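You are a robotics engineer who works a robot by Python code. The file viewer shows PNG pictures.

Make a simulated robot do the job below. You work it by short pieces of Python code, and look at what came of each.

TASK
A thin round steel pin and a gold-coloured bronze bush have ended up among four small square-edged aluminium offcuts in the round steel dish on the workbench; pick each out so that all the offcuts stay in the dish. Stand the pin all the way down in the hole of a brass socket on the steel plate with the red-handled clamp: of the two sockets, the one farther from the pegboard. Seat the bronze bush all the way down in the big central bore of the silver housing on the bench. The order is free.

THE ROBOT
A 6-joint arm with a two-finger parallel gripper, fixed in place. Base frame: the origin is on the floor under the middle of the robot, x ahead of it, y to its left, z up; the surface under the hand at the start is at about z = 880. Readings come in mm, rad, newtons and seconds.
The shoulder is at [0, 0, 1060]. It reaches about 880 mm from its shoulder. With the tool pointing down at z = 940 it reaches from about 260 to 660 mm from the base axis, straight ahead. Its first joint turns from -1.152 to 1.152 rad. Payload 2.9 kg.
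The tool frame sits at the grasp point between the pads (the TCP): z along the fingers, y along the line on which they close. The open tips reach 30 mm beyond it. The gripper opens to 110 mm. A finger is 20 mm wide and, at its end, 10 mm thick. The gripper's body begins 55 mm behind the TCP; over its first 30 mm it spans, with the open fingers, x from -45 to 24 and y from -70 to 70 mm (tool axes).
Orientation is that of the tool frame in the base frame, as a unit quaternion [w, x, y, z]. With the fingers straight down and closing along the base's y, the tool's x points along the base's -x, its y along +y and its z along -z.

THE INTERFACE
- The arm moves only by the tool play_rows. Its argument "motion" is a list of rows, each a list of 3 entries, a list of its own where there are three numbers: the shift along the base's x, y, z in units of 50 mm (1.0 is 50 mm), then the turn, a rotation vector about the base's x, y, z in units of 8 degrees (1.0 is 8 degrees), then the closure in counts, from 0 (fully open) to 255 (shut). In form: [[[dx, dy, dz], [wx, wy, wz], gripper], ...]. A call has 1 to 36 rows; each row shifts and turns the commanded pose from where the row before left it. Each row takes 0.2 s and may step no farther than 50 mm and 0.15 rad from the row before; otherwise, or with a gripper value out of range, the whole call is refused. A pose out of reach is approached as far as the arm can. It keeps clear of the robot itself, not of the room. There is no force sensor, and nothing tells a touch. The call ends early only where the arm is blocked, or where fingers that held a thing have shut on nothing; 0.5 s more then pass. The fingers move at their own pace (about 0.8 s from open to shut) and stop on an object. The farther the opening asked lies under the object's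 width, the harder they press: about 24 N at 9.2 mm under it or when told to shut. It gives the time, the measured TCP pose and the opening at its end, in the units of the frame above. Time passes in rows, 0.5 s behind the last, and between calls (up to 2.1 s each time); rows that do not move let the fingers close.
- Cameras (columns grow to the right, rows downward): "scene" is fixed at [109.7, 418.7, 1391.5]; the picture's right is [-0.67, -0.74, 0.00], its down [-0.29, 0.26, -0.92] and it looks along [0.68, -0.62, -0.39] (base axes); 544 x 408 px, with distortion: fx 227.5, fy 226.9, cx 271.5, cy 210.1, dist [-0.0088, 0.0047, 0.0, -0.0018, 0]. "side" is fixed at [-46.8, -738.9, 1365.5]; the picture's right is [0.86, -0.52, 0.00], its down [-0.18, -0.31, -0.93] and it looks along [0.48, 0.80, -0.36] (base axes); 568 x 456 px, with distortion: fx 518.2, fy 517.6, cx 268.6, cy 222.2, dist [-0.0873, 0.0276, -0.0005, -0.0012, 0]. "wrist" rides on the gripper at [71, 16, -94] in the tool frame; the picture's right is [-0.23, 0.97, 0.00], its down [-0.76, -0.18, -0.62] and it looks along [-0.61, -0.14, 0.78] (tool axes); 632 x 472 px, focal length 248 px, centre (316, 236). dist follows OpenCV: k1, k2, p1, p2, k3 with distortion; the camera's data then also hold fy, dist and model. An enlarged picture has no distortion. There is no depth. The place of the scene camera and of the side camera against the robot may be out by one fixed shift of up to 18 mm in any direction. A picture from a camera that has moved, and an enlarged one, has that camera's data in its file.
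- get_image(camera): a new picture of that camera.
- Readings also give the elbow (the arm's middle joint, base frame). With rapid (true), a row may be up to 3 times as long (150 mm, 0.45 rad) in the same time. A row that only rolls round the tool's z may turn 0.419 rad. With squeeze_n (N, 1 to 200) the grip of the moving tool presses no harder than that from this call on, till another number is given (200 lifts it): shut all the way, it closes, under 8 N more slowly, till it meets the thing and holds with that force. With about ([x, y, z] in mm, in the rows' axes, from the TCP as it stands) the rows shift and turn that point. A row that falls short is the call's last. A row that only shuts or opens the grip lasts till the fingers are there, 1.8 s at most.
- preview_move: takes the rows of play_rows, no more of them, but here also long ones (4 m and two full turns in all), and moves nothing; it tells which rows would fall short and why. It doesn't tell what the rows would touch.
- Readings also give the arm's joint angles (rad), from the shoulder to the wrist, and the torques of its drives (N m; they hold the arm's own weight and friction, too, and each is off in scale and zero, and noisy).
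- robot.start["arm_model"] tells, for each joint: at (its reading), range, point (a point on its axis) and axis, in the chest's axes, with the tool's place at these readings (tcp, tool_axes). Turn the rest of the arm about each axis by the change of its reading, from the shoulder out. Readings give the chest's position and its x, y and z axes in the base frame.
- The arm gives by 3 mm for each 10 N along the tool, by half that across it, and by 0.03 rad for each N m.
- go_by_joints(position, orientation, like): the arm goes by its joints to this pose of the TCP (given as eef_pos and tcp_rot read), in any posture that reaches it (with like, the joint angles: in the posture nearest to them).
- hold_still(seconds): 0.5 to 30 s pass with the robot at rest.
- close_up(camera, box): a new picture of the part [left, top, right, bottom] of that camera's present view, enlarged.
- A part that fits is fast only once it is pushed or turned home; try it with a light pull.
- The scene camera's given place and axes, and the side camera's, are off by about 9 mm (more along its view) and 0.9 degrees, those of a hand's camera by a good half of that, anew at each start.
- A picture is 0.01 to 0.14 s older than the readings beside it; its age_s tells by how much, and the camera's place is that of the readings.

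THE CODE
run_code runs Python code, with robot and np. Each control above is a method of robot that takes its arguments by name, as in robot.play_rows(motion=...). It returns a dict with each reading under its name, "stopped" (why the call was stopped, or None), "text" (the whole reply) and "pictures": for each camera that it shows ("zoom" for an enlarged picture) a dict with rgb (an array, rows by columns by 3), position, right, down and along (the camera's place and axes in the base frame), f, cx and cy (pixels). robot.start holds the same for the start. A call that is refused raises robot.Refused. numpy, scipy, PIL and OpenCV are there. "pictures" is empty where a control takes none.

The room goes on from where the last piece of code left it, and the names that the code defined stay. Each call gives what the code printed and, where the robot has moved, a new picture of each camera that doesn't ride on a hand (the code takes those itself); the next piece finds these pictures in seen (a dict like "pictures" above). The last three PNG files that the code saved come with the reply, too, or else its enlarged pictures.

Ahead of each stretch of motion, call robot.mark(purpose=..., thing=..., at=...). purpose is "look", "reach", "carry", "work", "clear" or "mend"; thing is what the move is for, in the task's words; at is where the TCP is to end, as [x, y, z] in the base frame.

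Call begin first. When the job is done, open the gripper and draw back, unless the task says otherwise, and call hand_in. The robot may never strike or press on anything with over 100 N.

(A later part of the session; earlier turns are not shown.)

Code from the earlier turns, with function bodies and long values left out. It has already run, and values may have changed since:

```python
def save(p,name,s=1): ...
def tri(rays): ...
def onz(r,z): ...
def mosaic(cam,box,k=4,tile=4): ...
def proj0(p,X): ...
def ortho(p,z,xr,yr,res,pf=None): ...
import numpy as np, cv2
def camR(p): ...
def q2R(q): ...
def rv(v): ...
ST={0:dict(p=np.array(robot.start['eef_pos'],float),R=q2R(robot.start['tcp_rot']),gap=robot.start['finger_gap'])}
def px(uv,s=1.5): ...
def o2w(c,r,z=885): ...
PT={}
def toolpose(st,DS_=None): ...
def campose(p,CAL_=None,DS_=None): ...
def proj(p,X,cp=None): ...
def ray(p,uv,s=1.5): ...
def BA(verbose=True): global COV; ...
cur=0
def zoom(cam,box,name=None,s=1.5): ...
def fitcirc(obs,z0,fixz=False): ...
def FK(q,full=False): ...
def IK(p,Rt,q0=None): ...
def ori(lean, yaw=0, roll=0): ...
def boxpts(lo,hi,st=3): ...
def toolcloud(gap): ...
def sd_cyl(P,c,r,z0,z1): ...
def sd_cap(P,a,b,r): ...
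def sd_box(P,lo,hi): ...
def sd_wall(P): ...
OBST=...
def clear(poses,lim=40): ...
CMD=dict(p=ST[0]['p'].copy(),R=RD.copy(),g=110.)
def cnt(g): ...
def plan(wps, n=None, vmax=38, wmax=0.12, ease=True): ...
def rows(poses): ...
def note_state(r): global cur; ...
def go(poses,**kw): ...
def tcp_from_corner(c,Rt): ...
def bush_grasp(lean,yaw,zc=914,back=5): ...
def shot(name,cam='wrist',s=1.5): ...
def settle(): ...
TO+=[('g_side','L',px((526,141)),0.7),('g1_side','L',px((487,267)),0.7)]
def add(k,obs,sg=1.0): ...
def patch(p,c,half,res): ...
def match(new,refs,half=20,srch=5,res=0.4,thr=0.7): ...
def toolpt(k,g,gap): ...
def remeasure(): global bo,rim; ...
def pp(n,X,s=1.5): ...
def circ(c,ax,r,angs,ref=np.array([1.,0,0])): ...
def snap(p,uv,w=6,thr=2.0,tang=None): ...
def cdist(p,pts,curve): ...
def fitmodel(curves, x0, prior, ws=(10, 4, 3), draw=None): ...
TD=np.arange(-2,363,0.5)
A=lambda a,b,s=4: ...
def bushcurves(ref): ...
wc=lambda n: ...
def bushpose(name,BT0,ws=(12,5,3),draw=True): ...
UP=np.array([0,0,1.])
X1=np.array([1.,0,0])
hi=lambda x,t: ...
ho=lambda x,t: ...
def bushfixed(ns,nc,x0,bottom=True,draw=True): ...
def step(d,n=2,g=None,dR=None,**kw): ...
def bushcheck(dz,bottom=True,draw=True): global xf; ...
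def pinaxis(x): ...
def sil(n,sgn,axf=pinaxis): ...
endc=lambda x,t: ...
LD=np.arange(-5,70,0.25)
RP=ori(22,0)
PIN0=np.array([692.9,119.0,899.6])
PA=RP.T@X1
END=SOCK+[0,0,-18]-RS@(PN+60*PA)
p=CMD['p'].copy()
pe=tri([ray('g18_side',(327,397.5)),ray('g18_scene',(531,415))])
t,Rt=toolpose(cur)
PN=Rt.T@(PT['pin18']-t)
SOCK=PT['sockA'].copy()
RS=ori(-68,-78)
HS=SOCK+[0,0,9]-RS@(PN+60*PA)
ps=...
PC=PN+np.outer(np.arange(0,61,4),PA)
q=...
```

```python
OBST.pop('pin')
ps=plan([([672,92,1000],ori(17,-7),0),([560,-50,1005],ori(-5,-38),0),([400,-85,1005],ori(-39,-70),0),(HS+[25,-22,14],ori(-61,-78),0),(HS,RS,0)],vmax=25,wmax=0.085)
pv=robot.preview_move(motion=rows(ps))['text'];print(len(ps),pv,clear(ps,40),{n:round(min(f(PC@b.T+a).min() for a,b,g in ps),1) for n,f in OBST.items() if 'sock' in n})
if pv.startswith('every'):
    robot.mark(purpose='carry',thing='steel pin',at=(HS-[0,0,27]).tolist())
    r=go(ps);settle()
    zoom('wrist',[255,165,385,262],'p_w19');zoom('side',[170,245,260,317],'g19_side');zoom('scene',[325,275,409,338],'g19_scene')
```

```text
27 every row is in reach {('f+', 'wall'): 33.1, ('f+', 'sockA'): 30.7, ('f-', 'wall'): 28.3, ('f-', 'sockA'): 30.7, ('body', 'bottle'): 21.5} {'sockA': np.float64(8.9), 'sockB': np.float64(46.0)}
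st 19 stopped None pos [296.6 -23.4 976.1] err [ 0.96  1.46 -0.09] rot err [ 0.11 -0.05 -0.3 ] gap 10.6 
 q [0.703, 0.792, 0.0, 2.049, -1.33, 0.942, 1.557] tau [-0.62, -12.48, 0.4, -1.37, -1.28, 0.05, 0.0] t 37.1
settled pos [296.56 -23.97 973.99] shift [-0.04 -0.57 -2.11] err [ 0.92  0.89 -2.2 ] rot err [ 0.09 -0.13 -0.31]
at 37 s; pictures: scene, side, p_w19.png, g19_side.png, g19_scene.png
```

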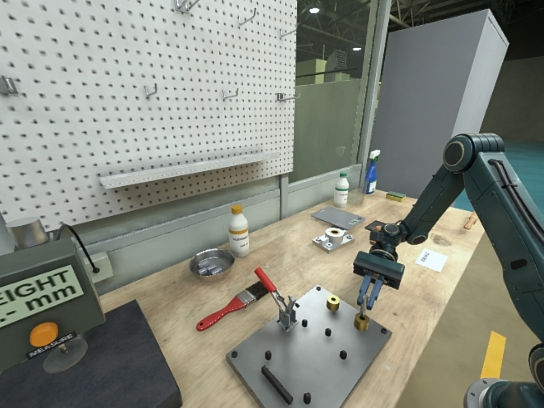

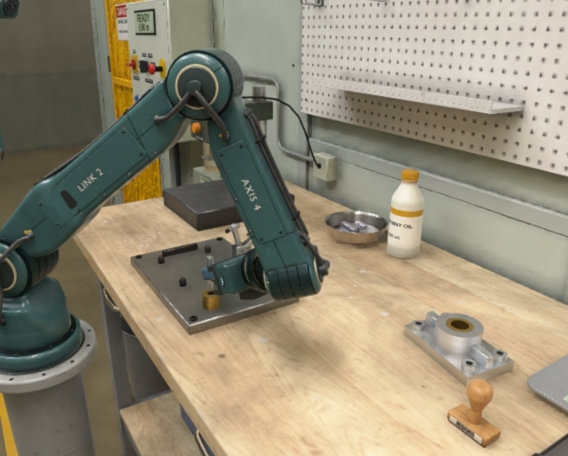

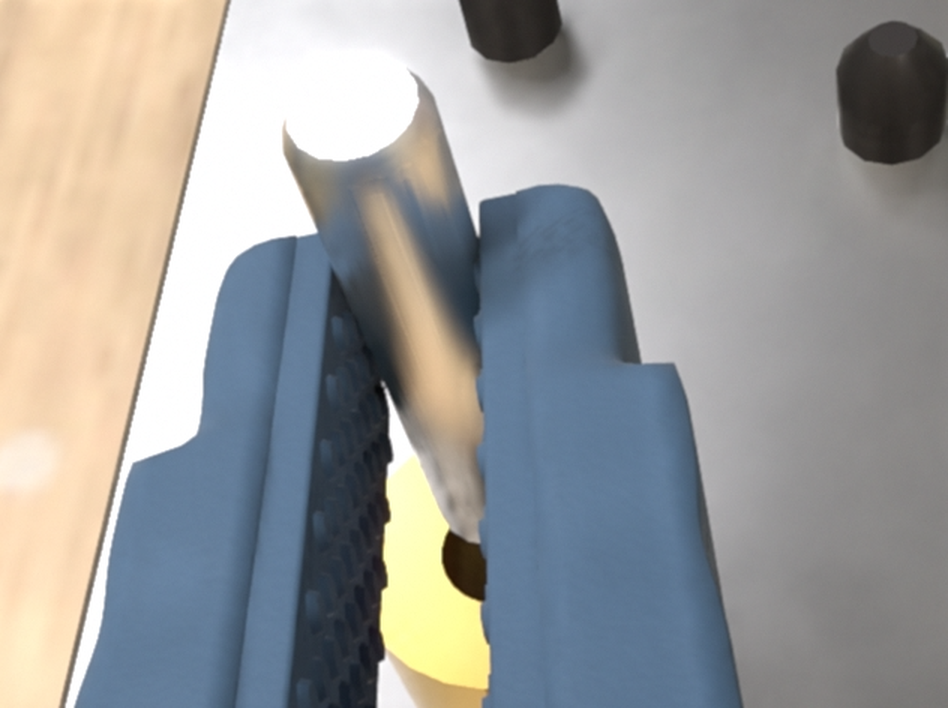

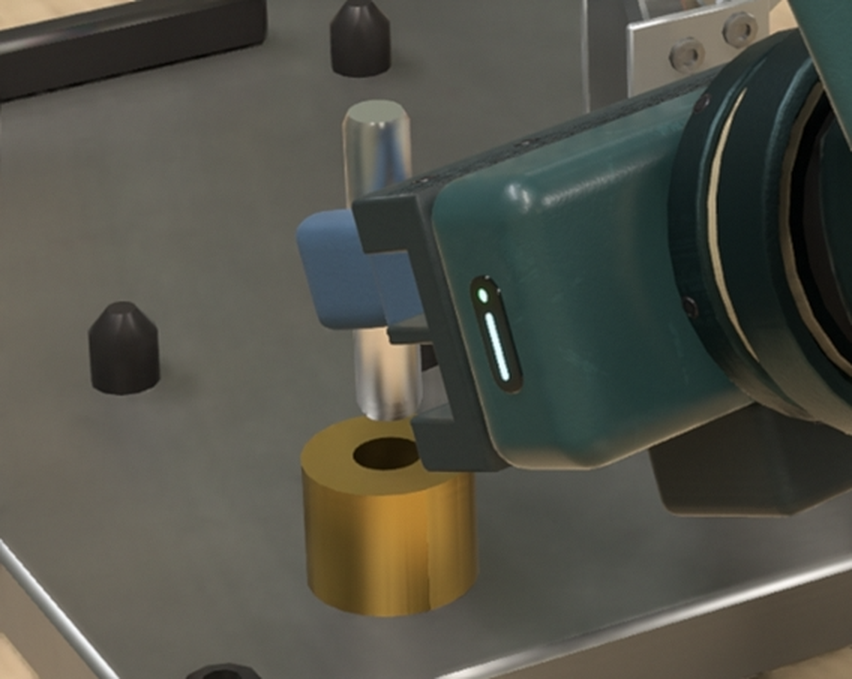

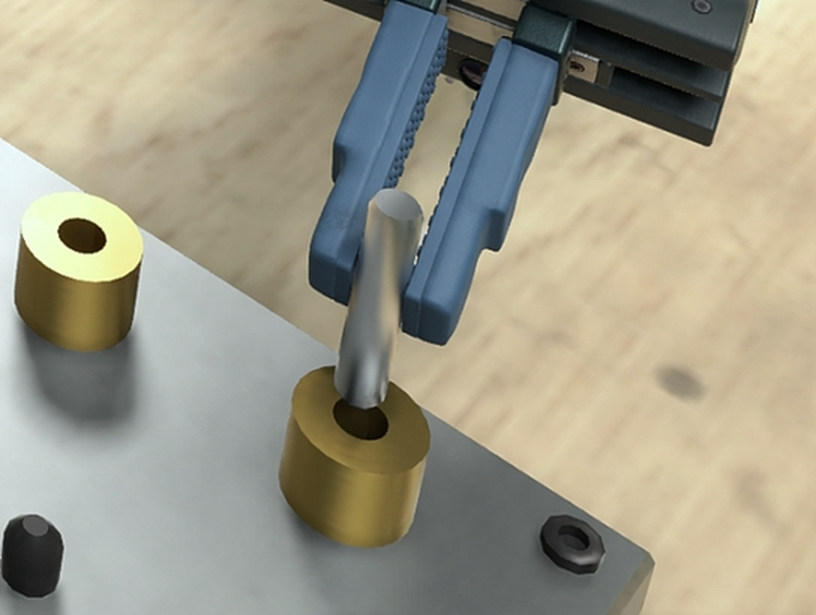

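```python
SK=fitmodel([('sock_scene',hi,A(0,359,8),TD),('sock_side',hi,A(0,359,8),TD),('sock_side',ho,A(-20,150),TD),('sock_scene',ho,A(-150,20),TD)],np.r_[SOCK,6.4,16],[5,5,5,2,2],ws=(4,3,2));print('socket',SK)
vax=lambda x:-np.array([np.radians(x[3]),np.radians(x[4]),1])/np.linalg.norm([np.radians(x[3]),np.radians(x[4]),1])
topc=lambda x,t:circ(x[:3],-vax(x),x[6],t);botc=lambda x,t:circ(x[:3]+x[7]*vax(x),-vax(x),x[6],t)
def pincheck(x0,free=False,bottom=True,tmax=56,draw=True):
    ns,nc=f'p{cur}_side',f'p{cur}_scene'
    zoom('side',[170,245,260,317],ns,0);zoom('scene',[325,280,401,337],nc,0)
    lo=A(46,tmax,1) if tmax>46 else np.array([])
    cv=[(ns,sil(ns,1,vax),A(4,12,1),LD),(ns,sil(ns,-1,vax),A(4,12,1),LD),(ns,topc,A(0,130,10),TD),
        (nc,sil(nc,1,vax),A(4,tmax,1),LD),(nc,sil(nc,-1,vax),A(4,tmax,1),LD),(nc,topc,A(0,359,10),TD)]
    if len(lo): cv.append((ns,sil(ns,1,vax),np.r_[A(13,18,1),lo],LD))
    if bottom: cv+=[(ns,botc,A(200,290,8),TD),(nc,botc,A(70,160,8),TD)]
    e=1 if free else .001
    x=fitmodel(cv,x0,[5,5,5,1.5,1.5,e,e,e],ws=(6,3,2),draw=[ns,nc] if draw else None)
    print('pin',x,'tip-hole',x[:3]+x[7]*vax(x)-SK[:3]);return x
pt=tri([ray('g19_side',(376,111.5)),ray('g19_scene',(397,205))]);print(pt)
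xq=pincheck(np.r_[pt[0],0,0,5.95,4.9,60],True)
```

```text
edges [45, 45, 43, 41] med res 0.02
socket [290.36   0.18 924.93   6.32  15.9 ]
(array([291.54,   1.29, 993.24]), [0.1, 0.1])
edges [9, 9, 14, 43, 37, 33, 16, 11, 12] med res 0.36
pin [291.31   1.24 993.47  -0.47  -0.06   6.01   5.01  60.03] tip-hole [1.45 1.13 8.51]
at 37 s; pictures: p19_side_fit.png, p19_scene_fit.png
```

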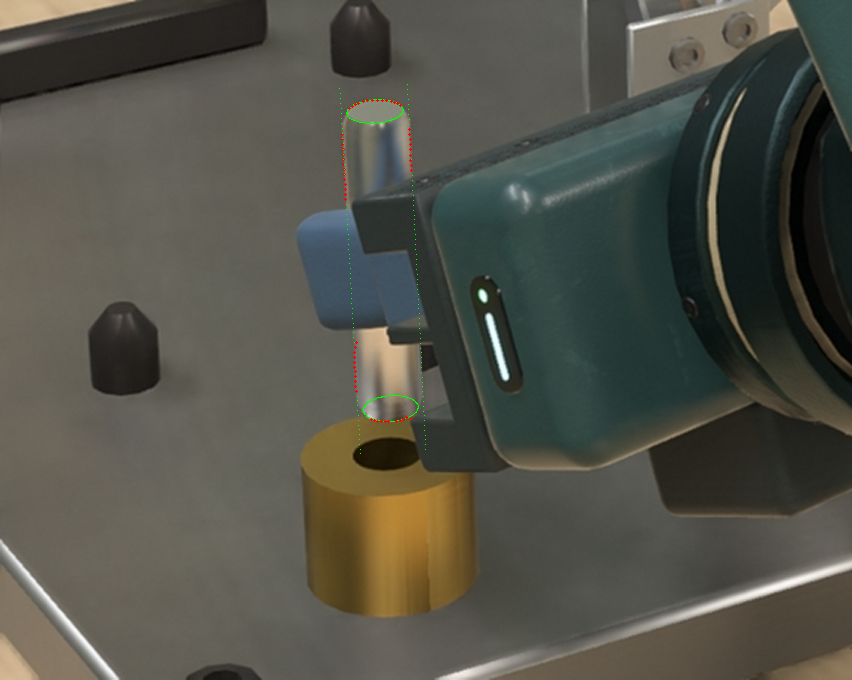

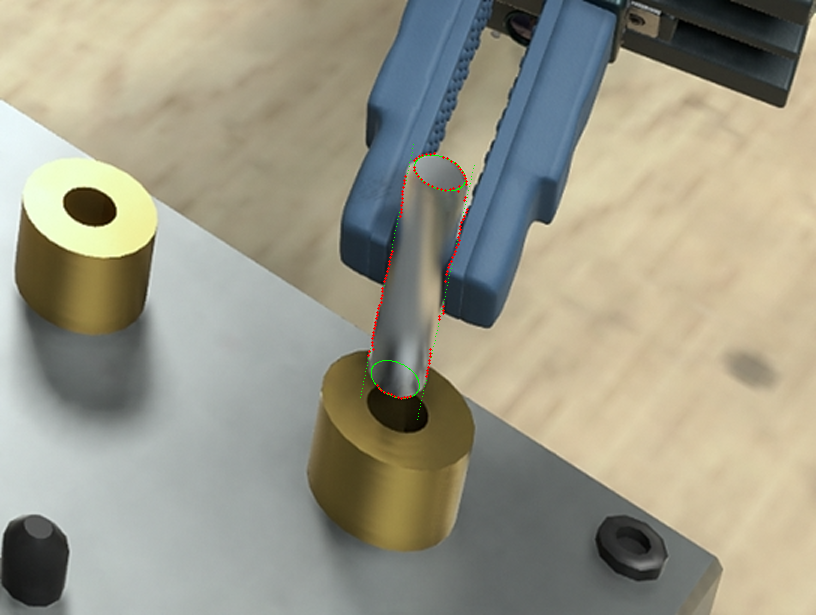

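```python
r=step([-0.95,-0.9,-6.5],2,dR=np.array([0,0.35,0]));settle()
xq=pincheck(np.r_[SK[:2],xq[2]-6.5,0,0,6.0,5.0,60])
```

```text
st 20 stopped None pos [295.4 -24.5 969.3] err [ 0.71  1.26 -0.39] rot err [ 0.04 -0.43 -0.11] gap 10.6 
 q [0.707, 0.805, 0.0, 2.051, -1.311, 0.944, 1.532] tau [-0.04, -12.15, 0.4, -1.19, -1.27, 0.1, 0.0] t 37.9
settled pos [294.99 -25.61 968.6 ] shift [-0.41 -1.11 -0.7 ] err [ 0.3   0.14 -1.1 ] rot err [ 0.04 -0.57 -0.18]
edges [6, 9, 14, 45, 40, 32, 15, 12, 12] med res 0.37
pin [289.99  -0.06 987.51  -0.49   0.11   6.     5.    60.  ] tip-hole [ 0.16 -0.36  2.58]
at 38 s; pictures: scene, side, p20_side_fit.png, p20_scene_fit.png
```

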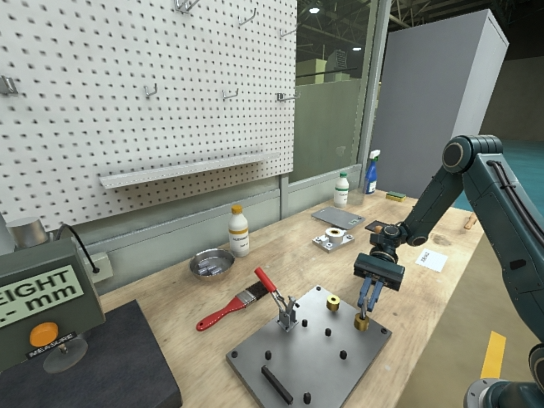

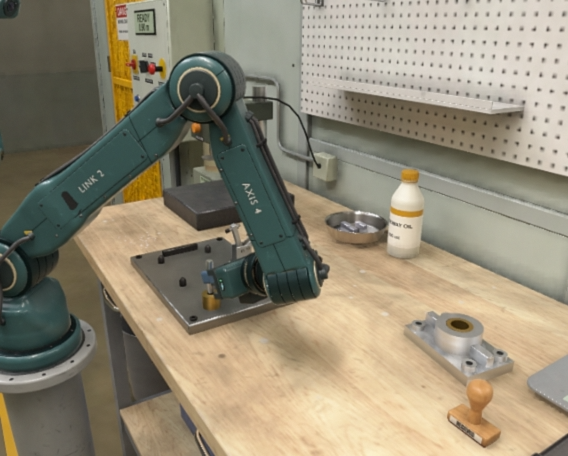

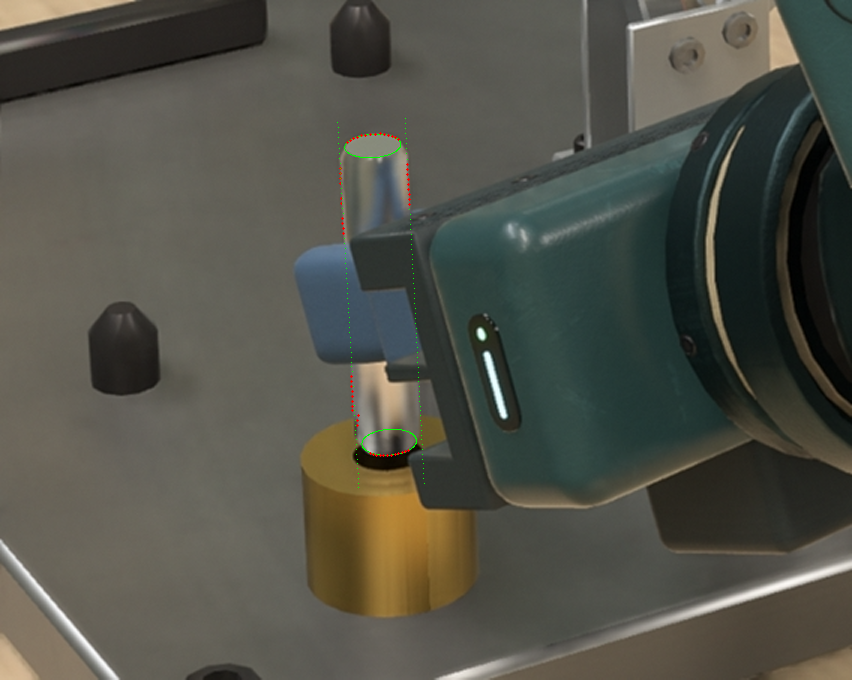

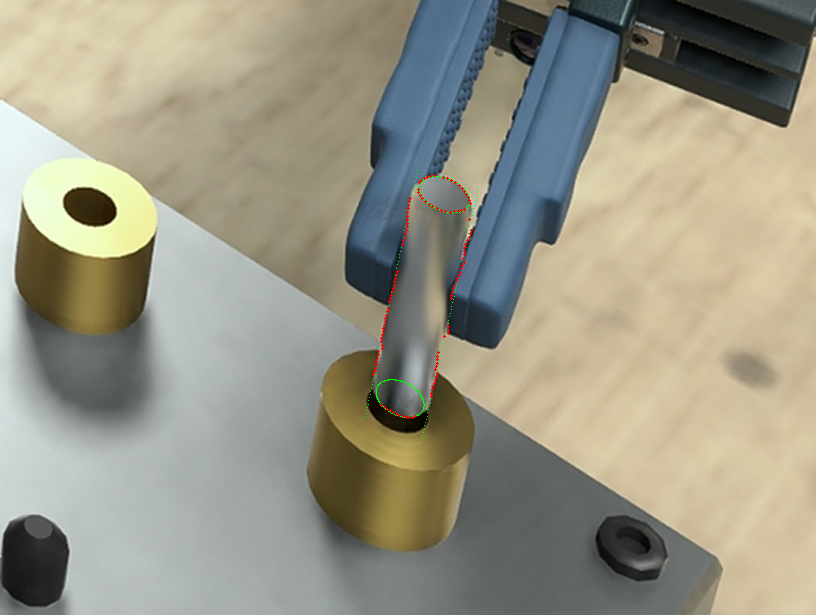

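```python
r=step([0,0.15,-6.5],3);settle()
xq=pincheck(np.r_[SK[:2],xq[2]-6.5,-0.3,0,6.0,5.0,60],bottom=False,tmax=53)
```

```text
st 21 stopped None pos [294.2 -25.5 963.5] err [-0.49  0.11  0.31] rot err [ 0.08 -0.38 -0.17] gap 10.6 
 q [0.709, 0.817, 0.0, 2.051, -1.295, 0.941, 1.511] tau [0.61, -11.76, 0.42, -1.14, -1.1, 0.16, -0.01] t 38.6
settled pos [295.67 -25.67 962.96] shift [ 1.47 -0.17 -0.54] err [ 0.98 -0.06 -0.24] rot err [ 0.08 -0.54 -0.31]
edges [5, 9, 14, 40, 40, 33, 10] med res 0.43
pin [289.62  -0.11 981.76  -1.     0.76   6.     5.    60.  ] tip-hole [ 0.31 -1.09 -3.15]
at 39 s; pictures: scene, side, p21_side_fit.png, p21_scene_fit.png
```

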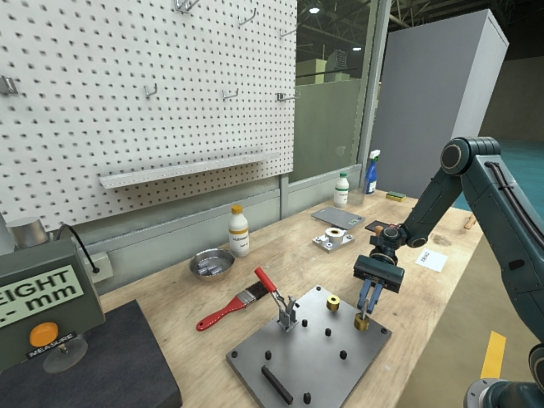

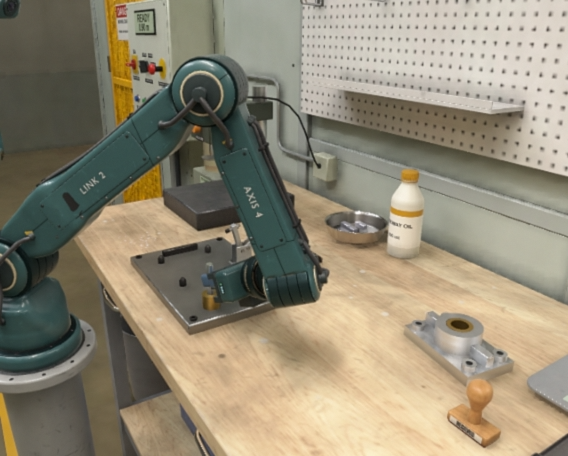

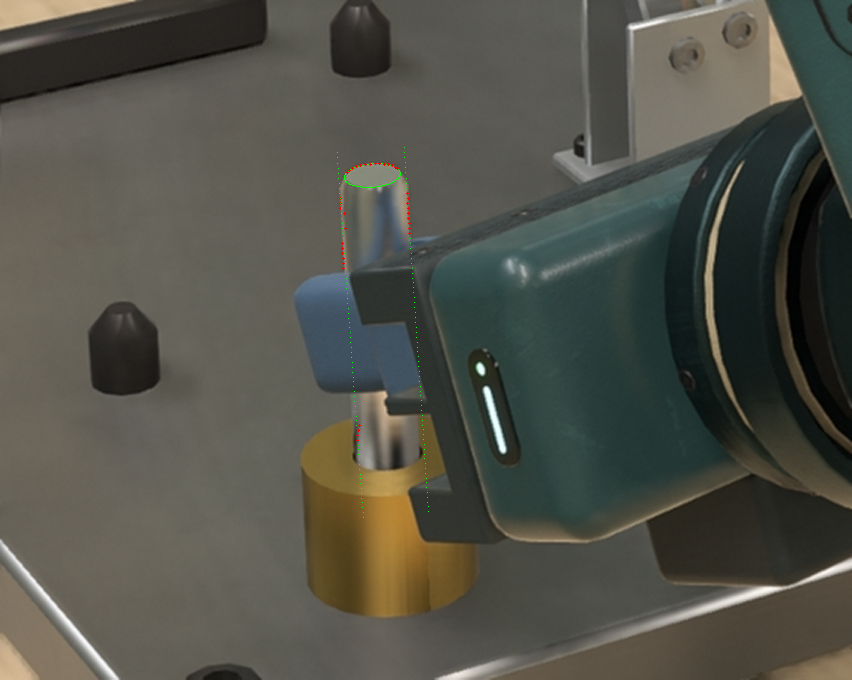

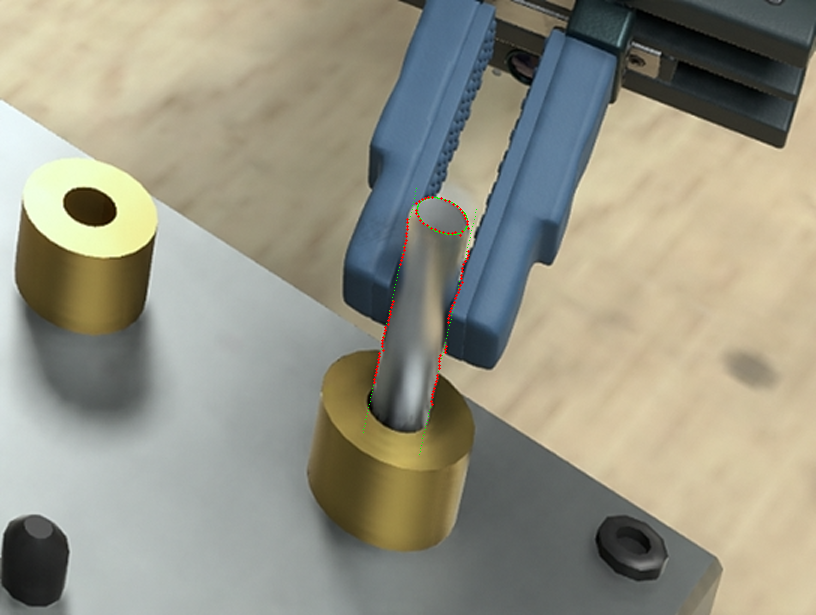

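```python
r=step([0.2,0.2,-17],5);settle()
def pintop(z0,draw=True):
    ns,nc=f'p{cur}_side',f'p{cur}_scene'
    zoom('side',[170,245,260,317],ns,0);zoom('scene',[325,280,401,337],nc,0)
    x=fitmodel([(ns,topc,A(-20,150,10),TD),(nc,topc,A(0,359,10),TD)],np.r_[SK[:2],z0,0,0,6,5,60],[3,3,5,.001,.001,.001,.001,.001],ws=(6,3,2),draw=[ns,nc] if draw else None)
    print('top',x[:3],'depth in hole',SK[2]-(x[2]-60));return x
xq=pintop(xq[2]-17)
```

```text
st 22 stopped None pos [295.  -25.  945.9] err [ 0.11  0.41 -0.29] rot err [-0.14 -0.36  0.05] gap 10.6 
 q [0.703, 0.855, 0.0, 2.046, -1.248, 0.932, 1.457] tau [0.53, -11.63, 0.41, -1.38, -0.76, 0.71, 0.03] t 39.9
settled pos [295.72 -25.37 945.46] shift [ 0.72 -0.37 -0.44] err [ 0.82  0.03 -0.73] rot err [-0.03 -0.51  0.09]
edges [18, 33] med res 0.05
top [289.93   0.03 964.19] depth in hole 20.740351535811214
at 40 s; pictures: scene, side, p22_side_fit.png, p22_scene_fit.png
```

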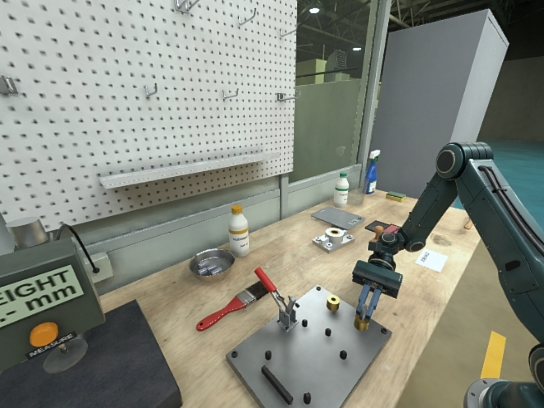

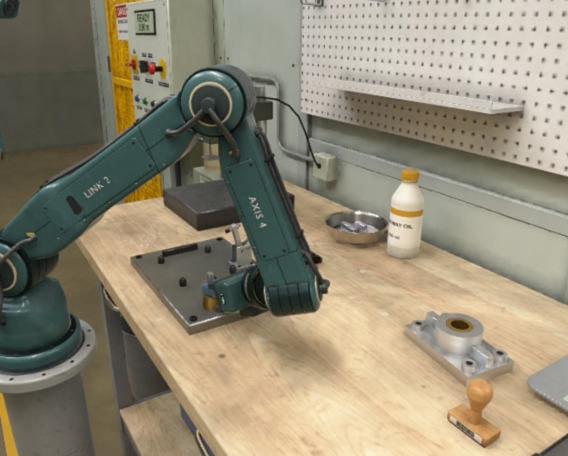

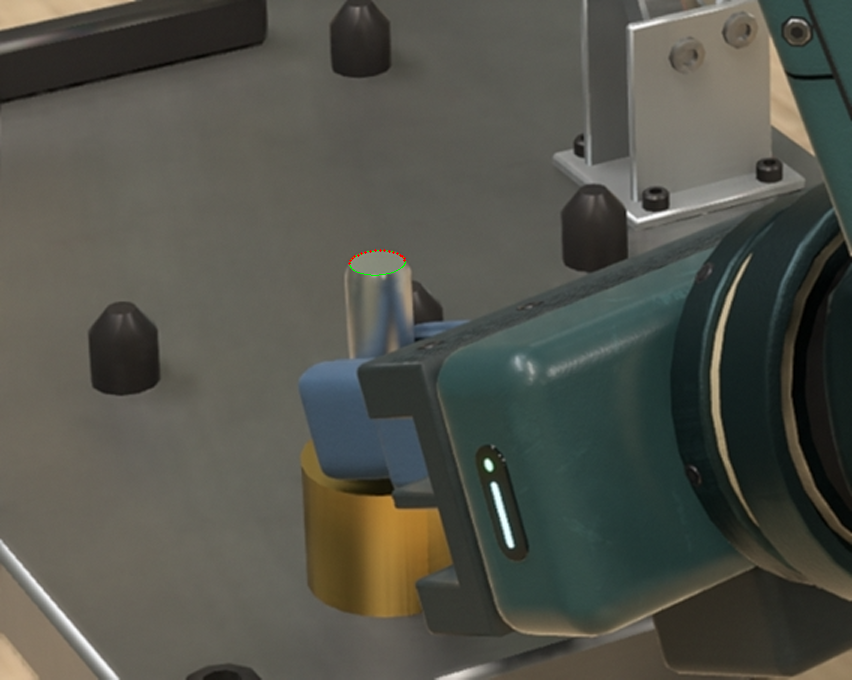

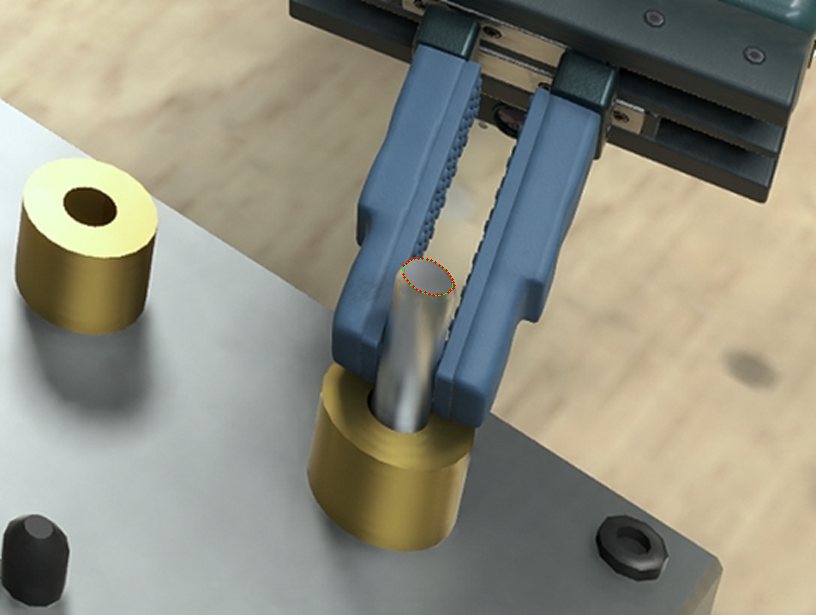

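```python
r=step([0,0,0],1,g=18);settle()
xq=pintop(960.5)
bot=fitmodel([('sock_side',lambda x,t:circ(np.r_[SK[:2],x[0]],UP,SK[4],t),A(190,300),TD),('sock_scene',lambda x,t:circ(np.r_[SK[:2],x[0]],UP,SK[4],t),A(70,160),TD)],[900],[5],ws=(6,3));print('socket foot',bot)
print([ (z,[round(float(np.linalg.norm(onz(ray('sock_w',uv),z)[:2]-SK[:2])),1) for uv in [(291,100),(294,113),(291,128),(286,137)]]) for z in (899,900,901,902,903)])
```

```text
st 23 stopped None pos [294.9 -25.6 946.9] err [ 0.01 -0.19  0.71] rot err [-0.14 -0.36  0.05] gap 17.7 
 q [0.705, 0.857, 0.0, 2.046, -1.244, 0.932, 1.452] tau [-0.32, -12.36, 0.35, -1.21, -1.26, 0.14, 0.02] t 40.9
settled pos [294.7  -26.55 944.73] shift [-0.2  -0.95 -2.17] err [-0.19 -1.14 -1.47] rot err [-0.13 -0.38  0.08]
edges [18, 34] med res 0.05
top [290.34   0.13 959.86] depth in hole 25.071933255535214
edges [28, 23] med res 0.22
socket foot [899.91]
[(899, [6.6, 7.1, 7.4, 7.4]), (900, [6.3, 6.7, 7.1, 7.1]), (901, [6.0, 6.3, 6.7, 6.8]), (902, [5.7, 6.0, 6.4, 6.5]), (903, [5.4, 5.6, 6.0, 6.3])]
at 41 s; pictures: scene, side, p23_side_fit.png, p23_scene_fit.png
```

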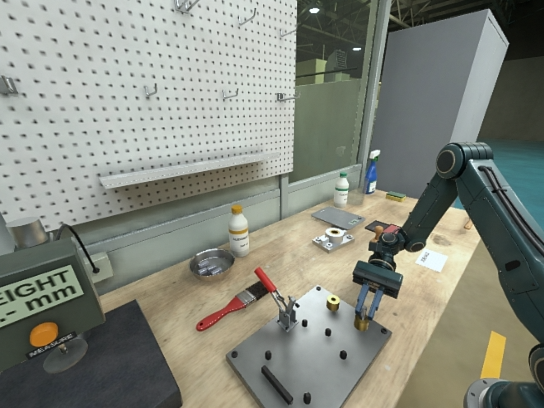

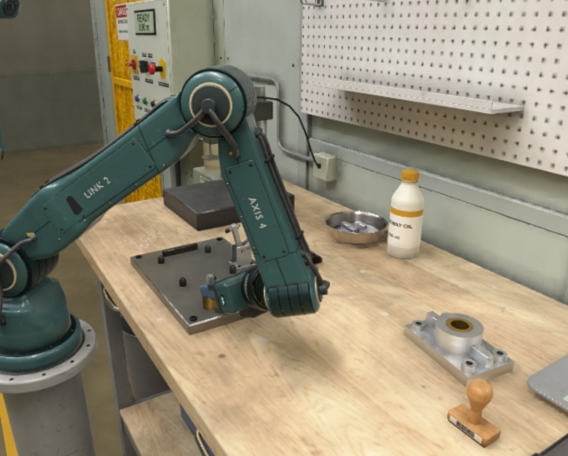

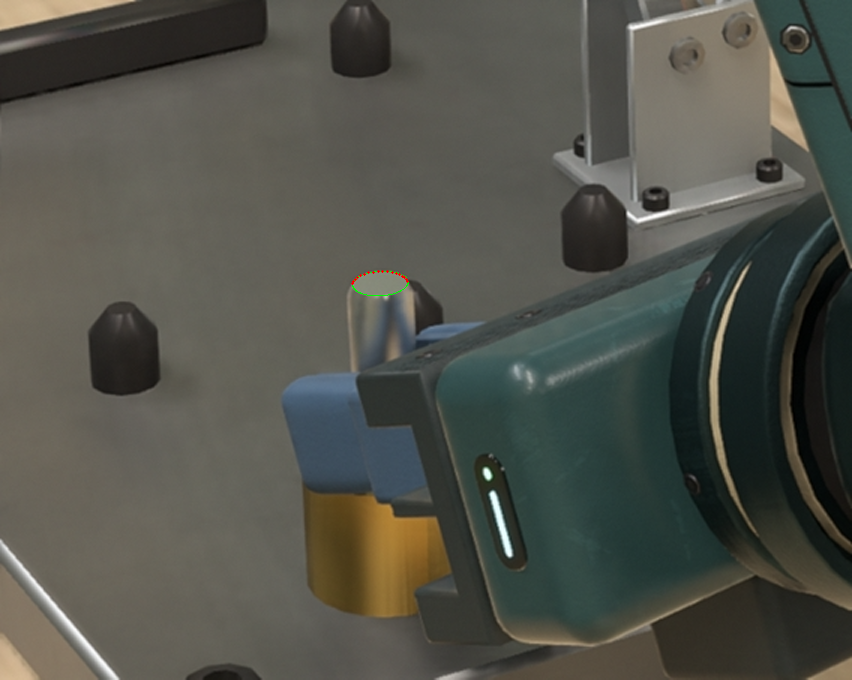

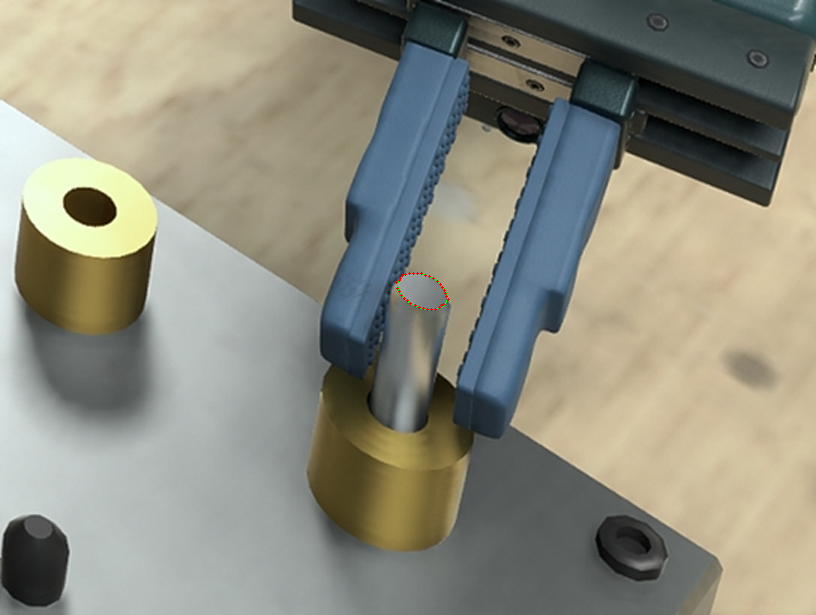

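```python
p=CMD['p'].copy();Rc=CMD['R']
OBST['pin']=lambda P:sd_cyl(P,SK[:2],6,900,960)
ps=plan([(p-Rc[:,2]*22+[0,0,8],Rc,45),([322,-115,1025],ori(-52,-78),110)],n=7)
pv=robot.preview_move(motion=rows(ps))['text'];print(pv,clear(ps,30))
if pv.startswith('every'):
    robot.mark(purpose='clear',thing='steel pin',at=[322,-115,1025])
    r=go(ps);settle()
    zoom('scene',[315,275,405,343],'f_sock');zoom('scene',[180,235,260,295],'f_dish');zoom('side',[400,295,520,391],'f_h')
```

```text
would fall short: row 5 (row 5: joint 4 at its end (1 is at the shoulder); short by 24.0 mm and 0.07 rad; another posture of the arm reaches the last pose) {('f+', 'sockA'): 6.0, ('f+', 'pin'): 6.9, ('f-', 'sockA'): 6.4, ('f-', 'pin'): 8.9}
at 41 s; pictures: scene, side
```

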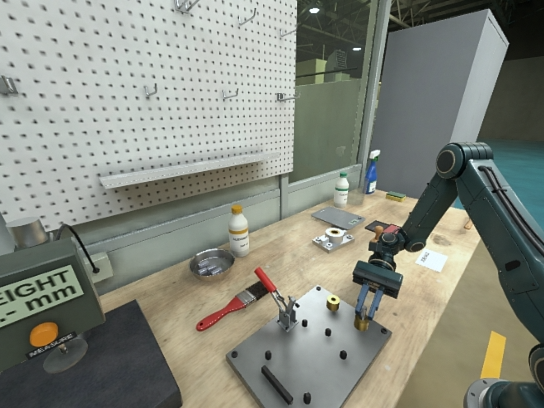

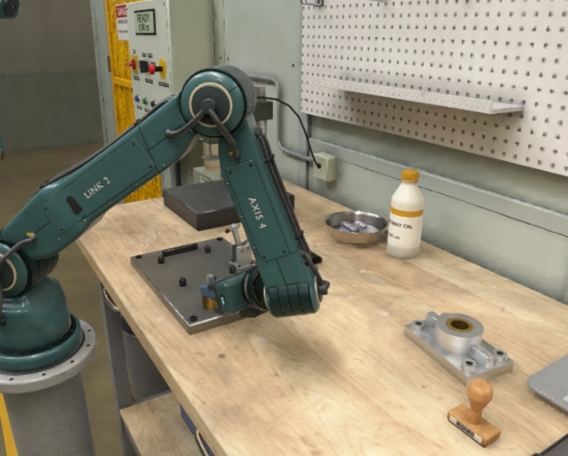

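```python
ps=plan([(p-Rc[:,2]*22+[0,0,8],ori(-65,-78),45),([318,-110,1030],ori(-35,-78),110)],n=8)
q=ST[cur]['q']
for a,b,g in ps: q,e=IK(a,b,q);print(a,q,round(e,1))
pv=robot.preview_move(motion=rows(ps))['text'];print(pv,clear(ps,30))
if pv.startswith('every'):
    robot.mark(purpose='clear',thing='steel pin',at=[318,-110,1030])
    r=go(ps);settle()
    zoom('scene',[315,275,405,343],'f_sock');zoom('scene',[180,235,260,295],'f_dish');zoom('side',[400,295,520,391],'f_h')
    x=fitmodel([('f_sock',topc,A(0,359,10),TD)],np.r_[SK[:2],959.9,0,0,6,5,60],[.2,.2,5,.001,.001,.001,.001,.001],ws=(5,3,2));print('pin top',x[:3])
```

```text
[296.9  -35.08 953.83] [ 0.72  0.83  0.    2.03 -1.26  0.95  1.49] 0.0
[300.82 -51.91 968.46] [ 0.74  0.78  0.    1.99 -1.28  0.99  1.54] 0.0
[304.78 -67.69 983.02] [ 0.75  0.72  0.    1.96 -1.27  1.03  1.57] 0.0
[308.5  -82.13 996.65] [ 0.75  0.67  0.    1.93 -1.25  1.06  1.59] 0.0
[ 311.9   -94.41 1008.94] [ 0.75  0.6   0.    1.91 -1.2   1.08  1.58] 0.0
[ 314.89 -103.72 1019.51] [ 0.74  0.54  0.    1.91 -1.11  1.1   1.54] 0.0
[ 317.15 -108.86 1027.21] [ 0.71  0.47  0.    1.92 -0.99  1.11  1.48] 0.0
[ 318. -110. 1030.] [ 0.7   0.44  0.    1.93 -0.92  1.11  1.44] 0.0
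every row is in reach {('f+', 'sockA'): 8.4, ('f+', 'pin'): 9.4, ('f-', 'sockA'): 9.2, ('f-', 'pin'): 11.2}
st 24 stopped None pos [ 317.2 -109.8 1030.8] err [-0.8  0.2  0.8] rot err [-0.06 -0.04 -0.  ] gap 109.7 
 q [0.696, 0.435, 0.0, 1.929, -0.922, 1.114, 1.44] tau [-0.53, -10.78, 0.36, -3.64, -0.58, 0.06, -0.03] t 42.9
settled pos [ 317.03 -109.22 1029.58] shift [-0.17  0.58 -1.22] err [-0.97  0.78 -0.42] rot err [-0.23  0.01  0.18]
edges [35] med res 0.22
pin top [290.24   0.14 959.94]
at 43 s; pictures: scene, side, f_sock.png, f_dish.png, f_h.png
```

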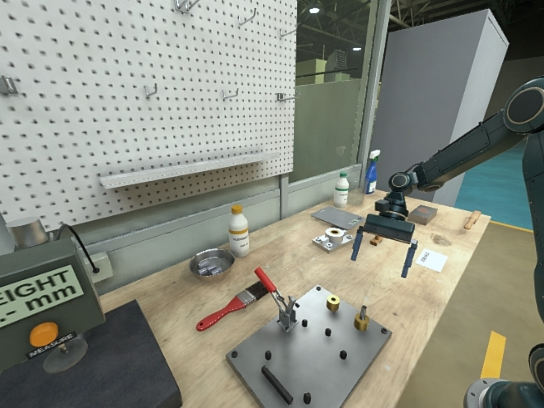

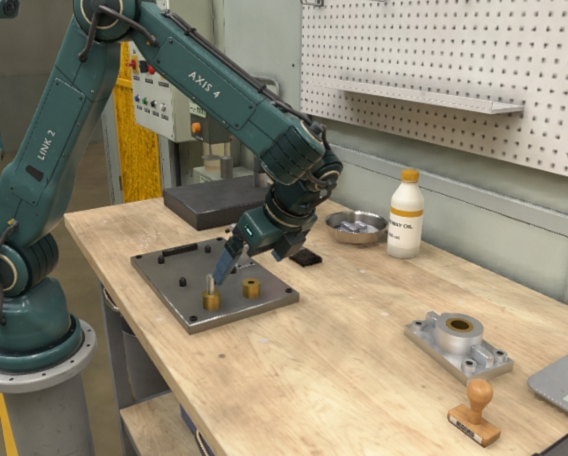

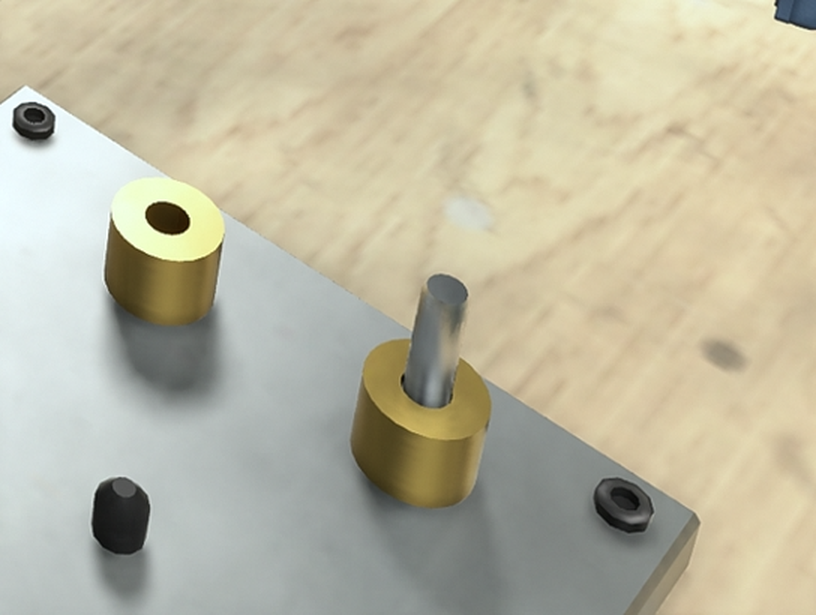

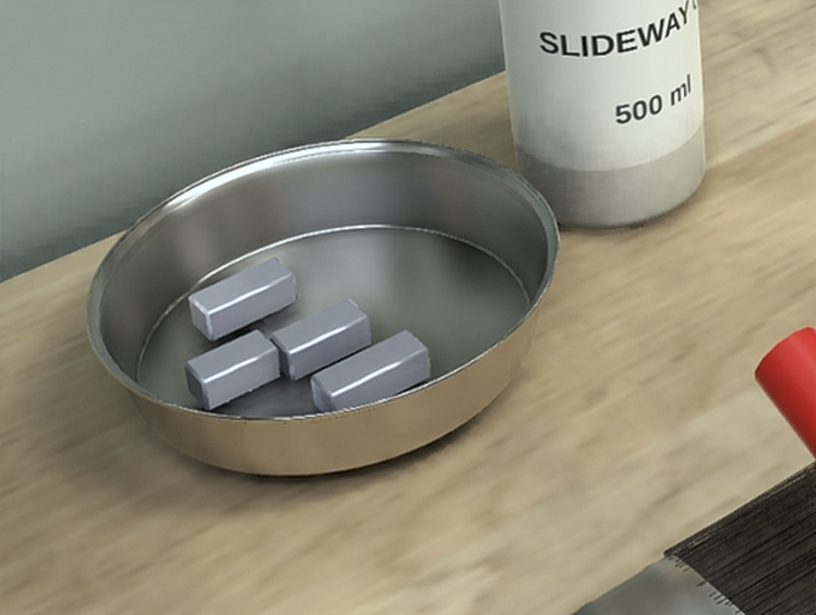

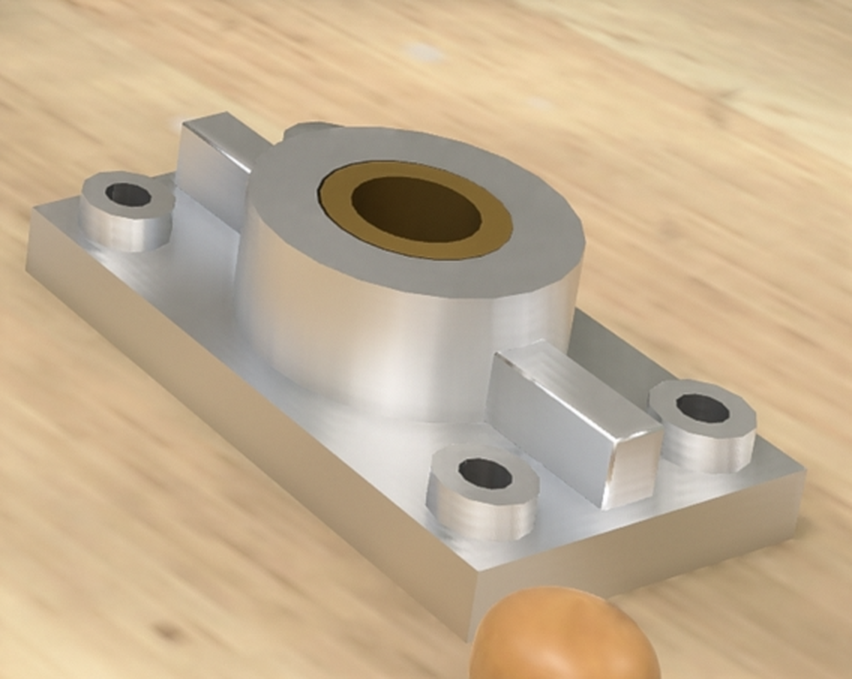

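Request:
hand_in()

```text
Handed in.
```

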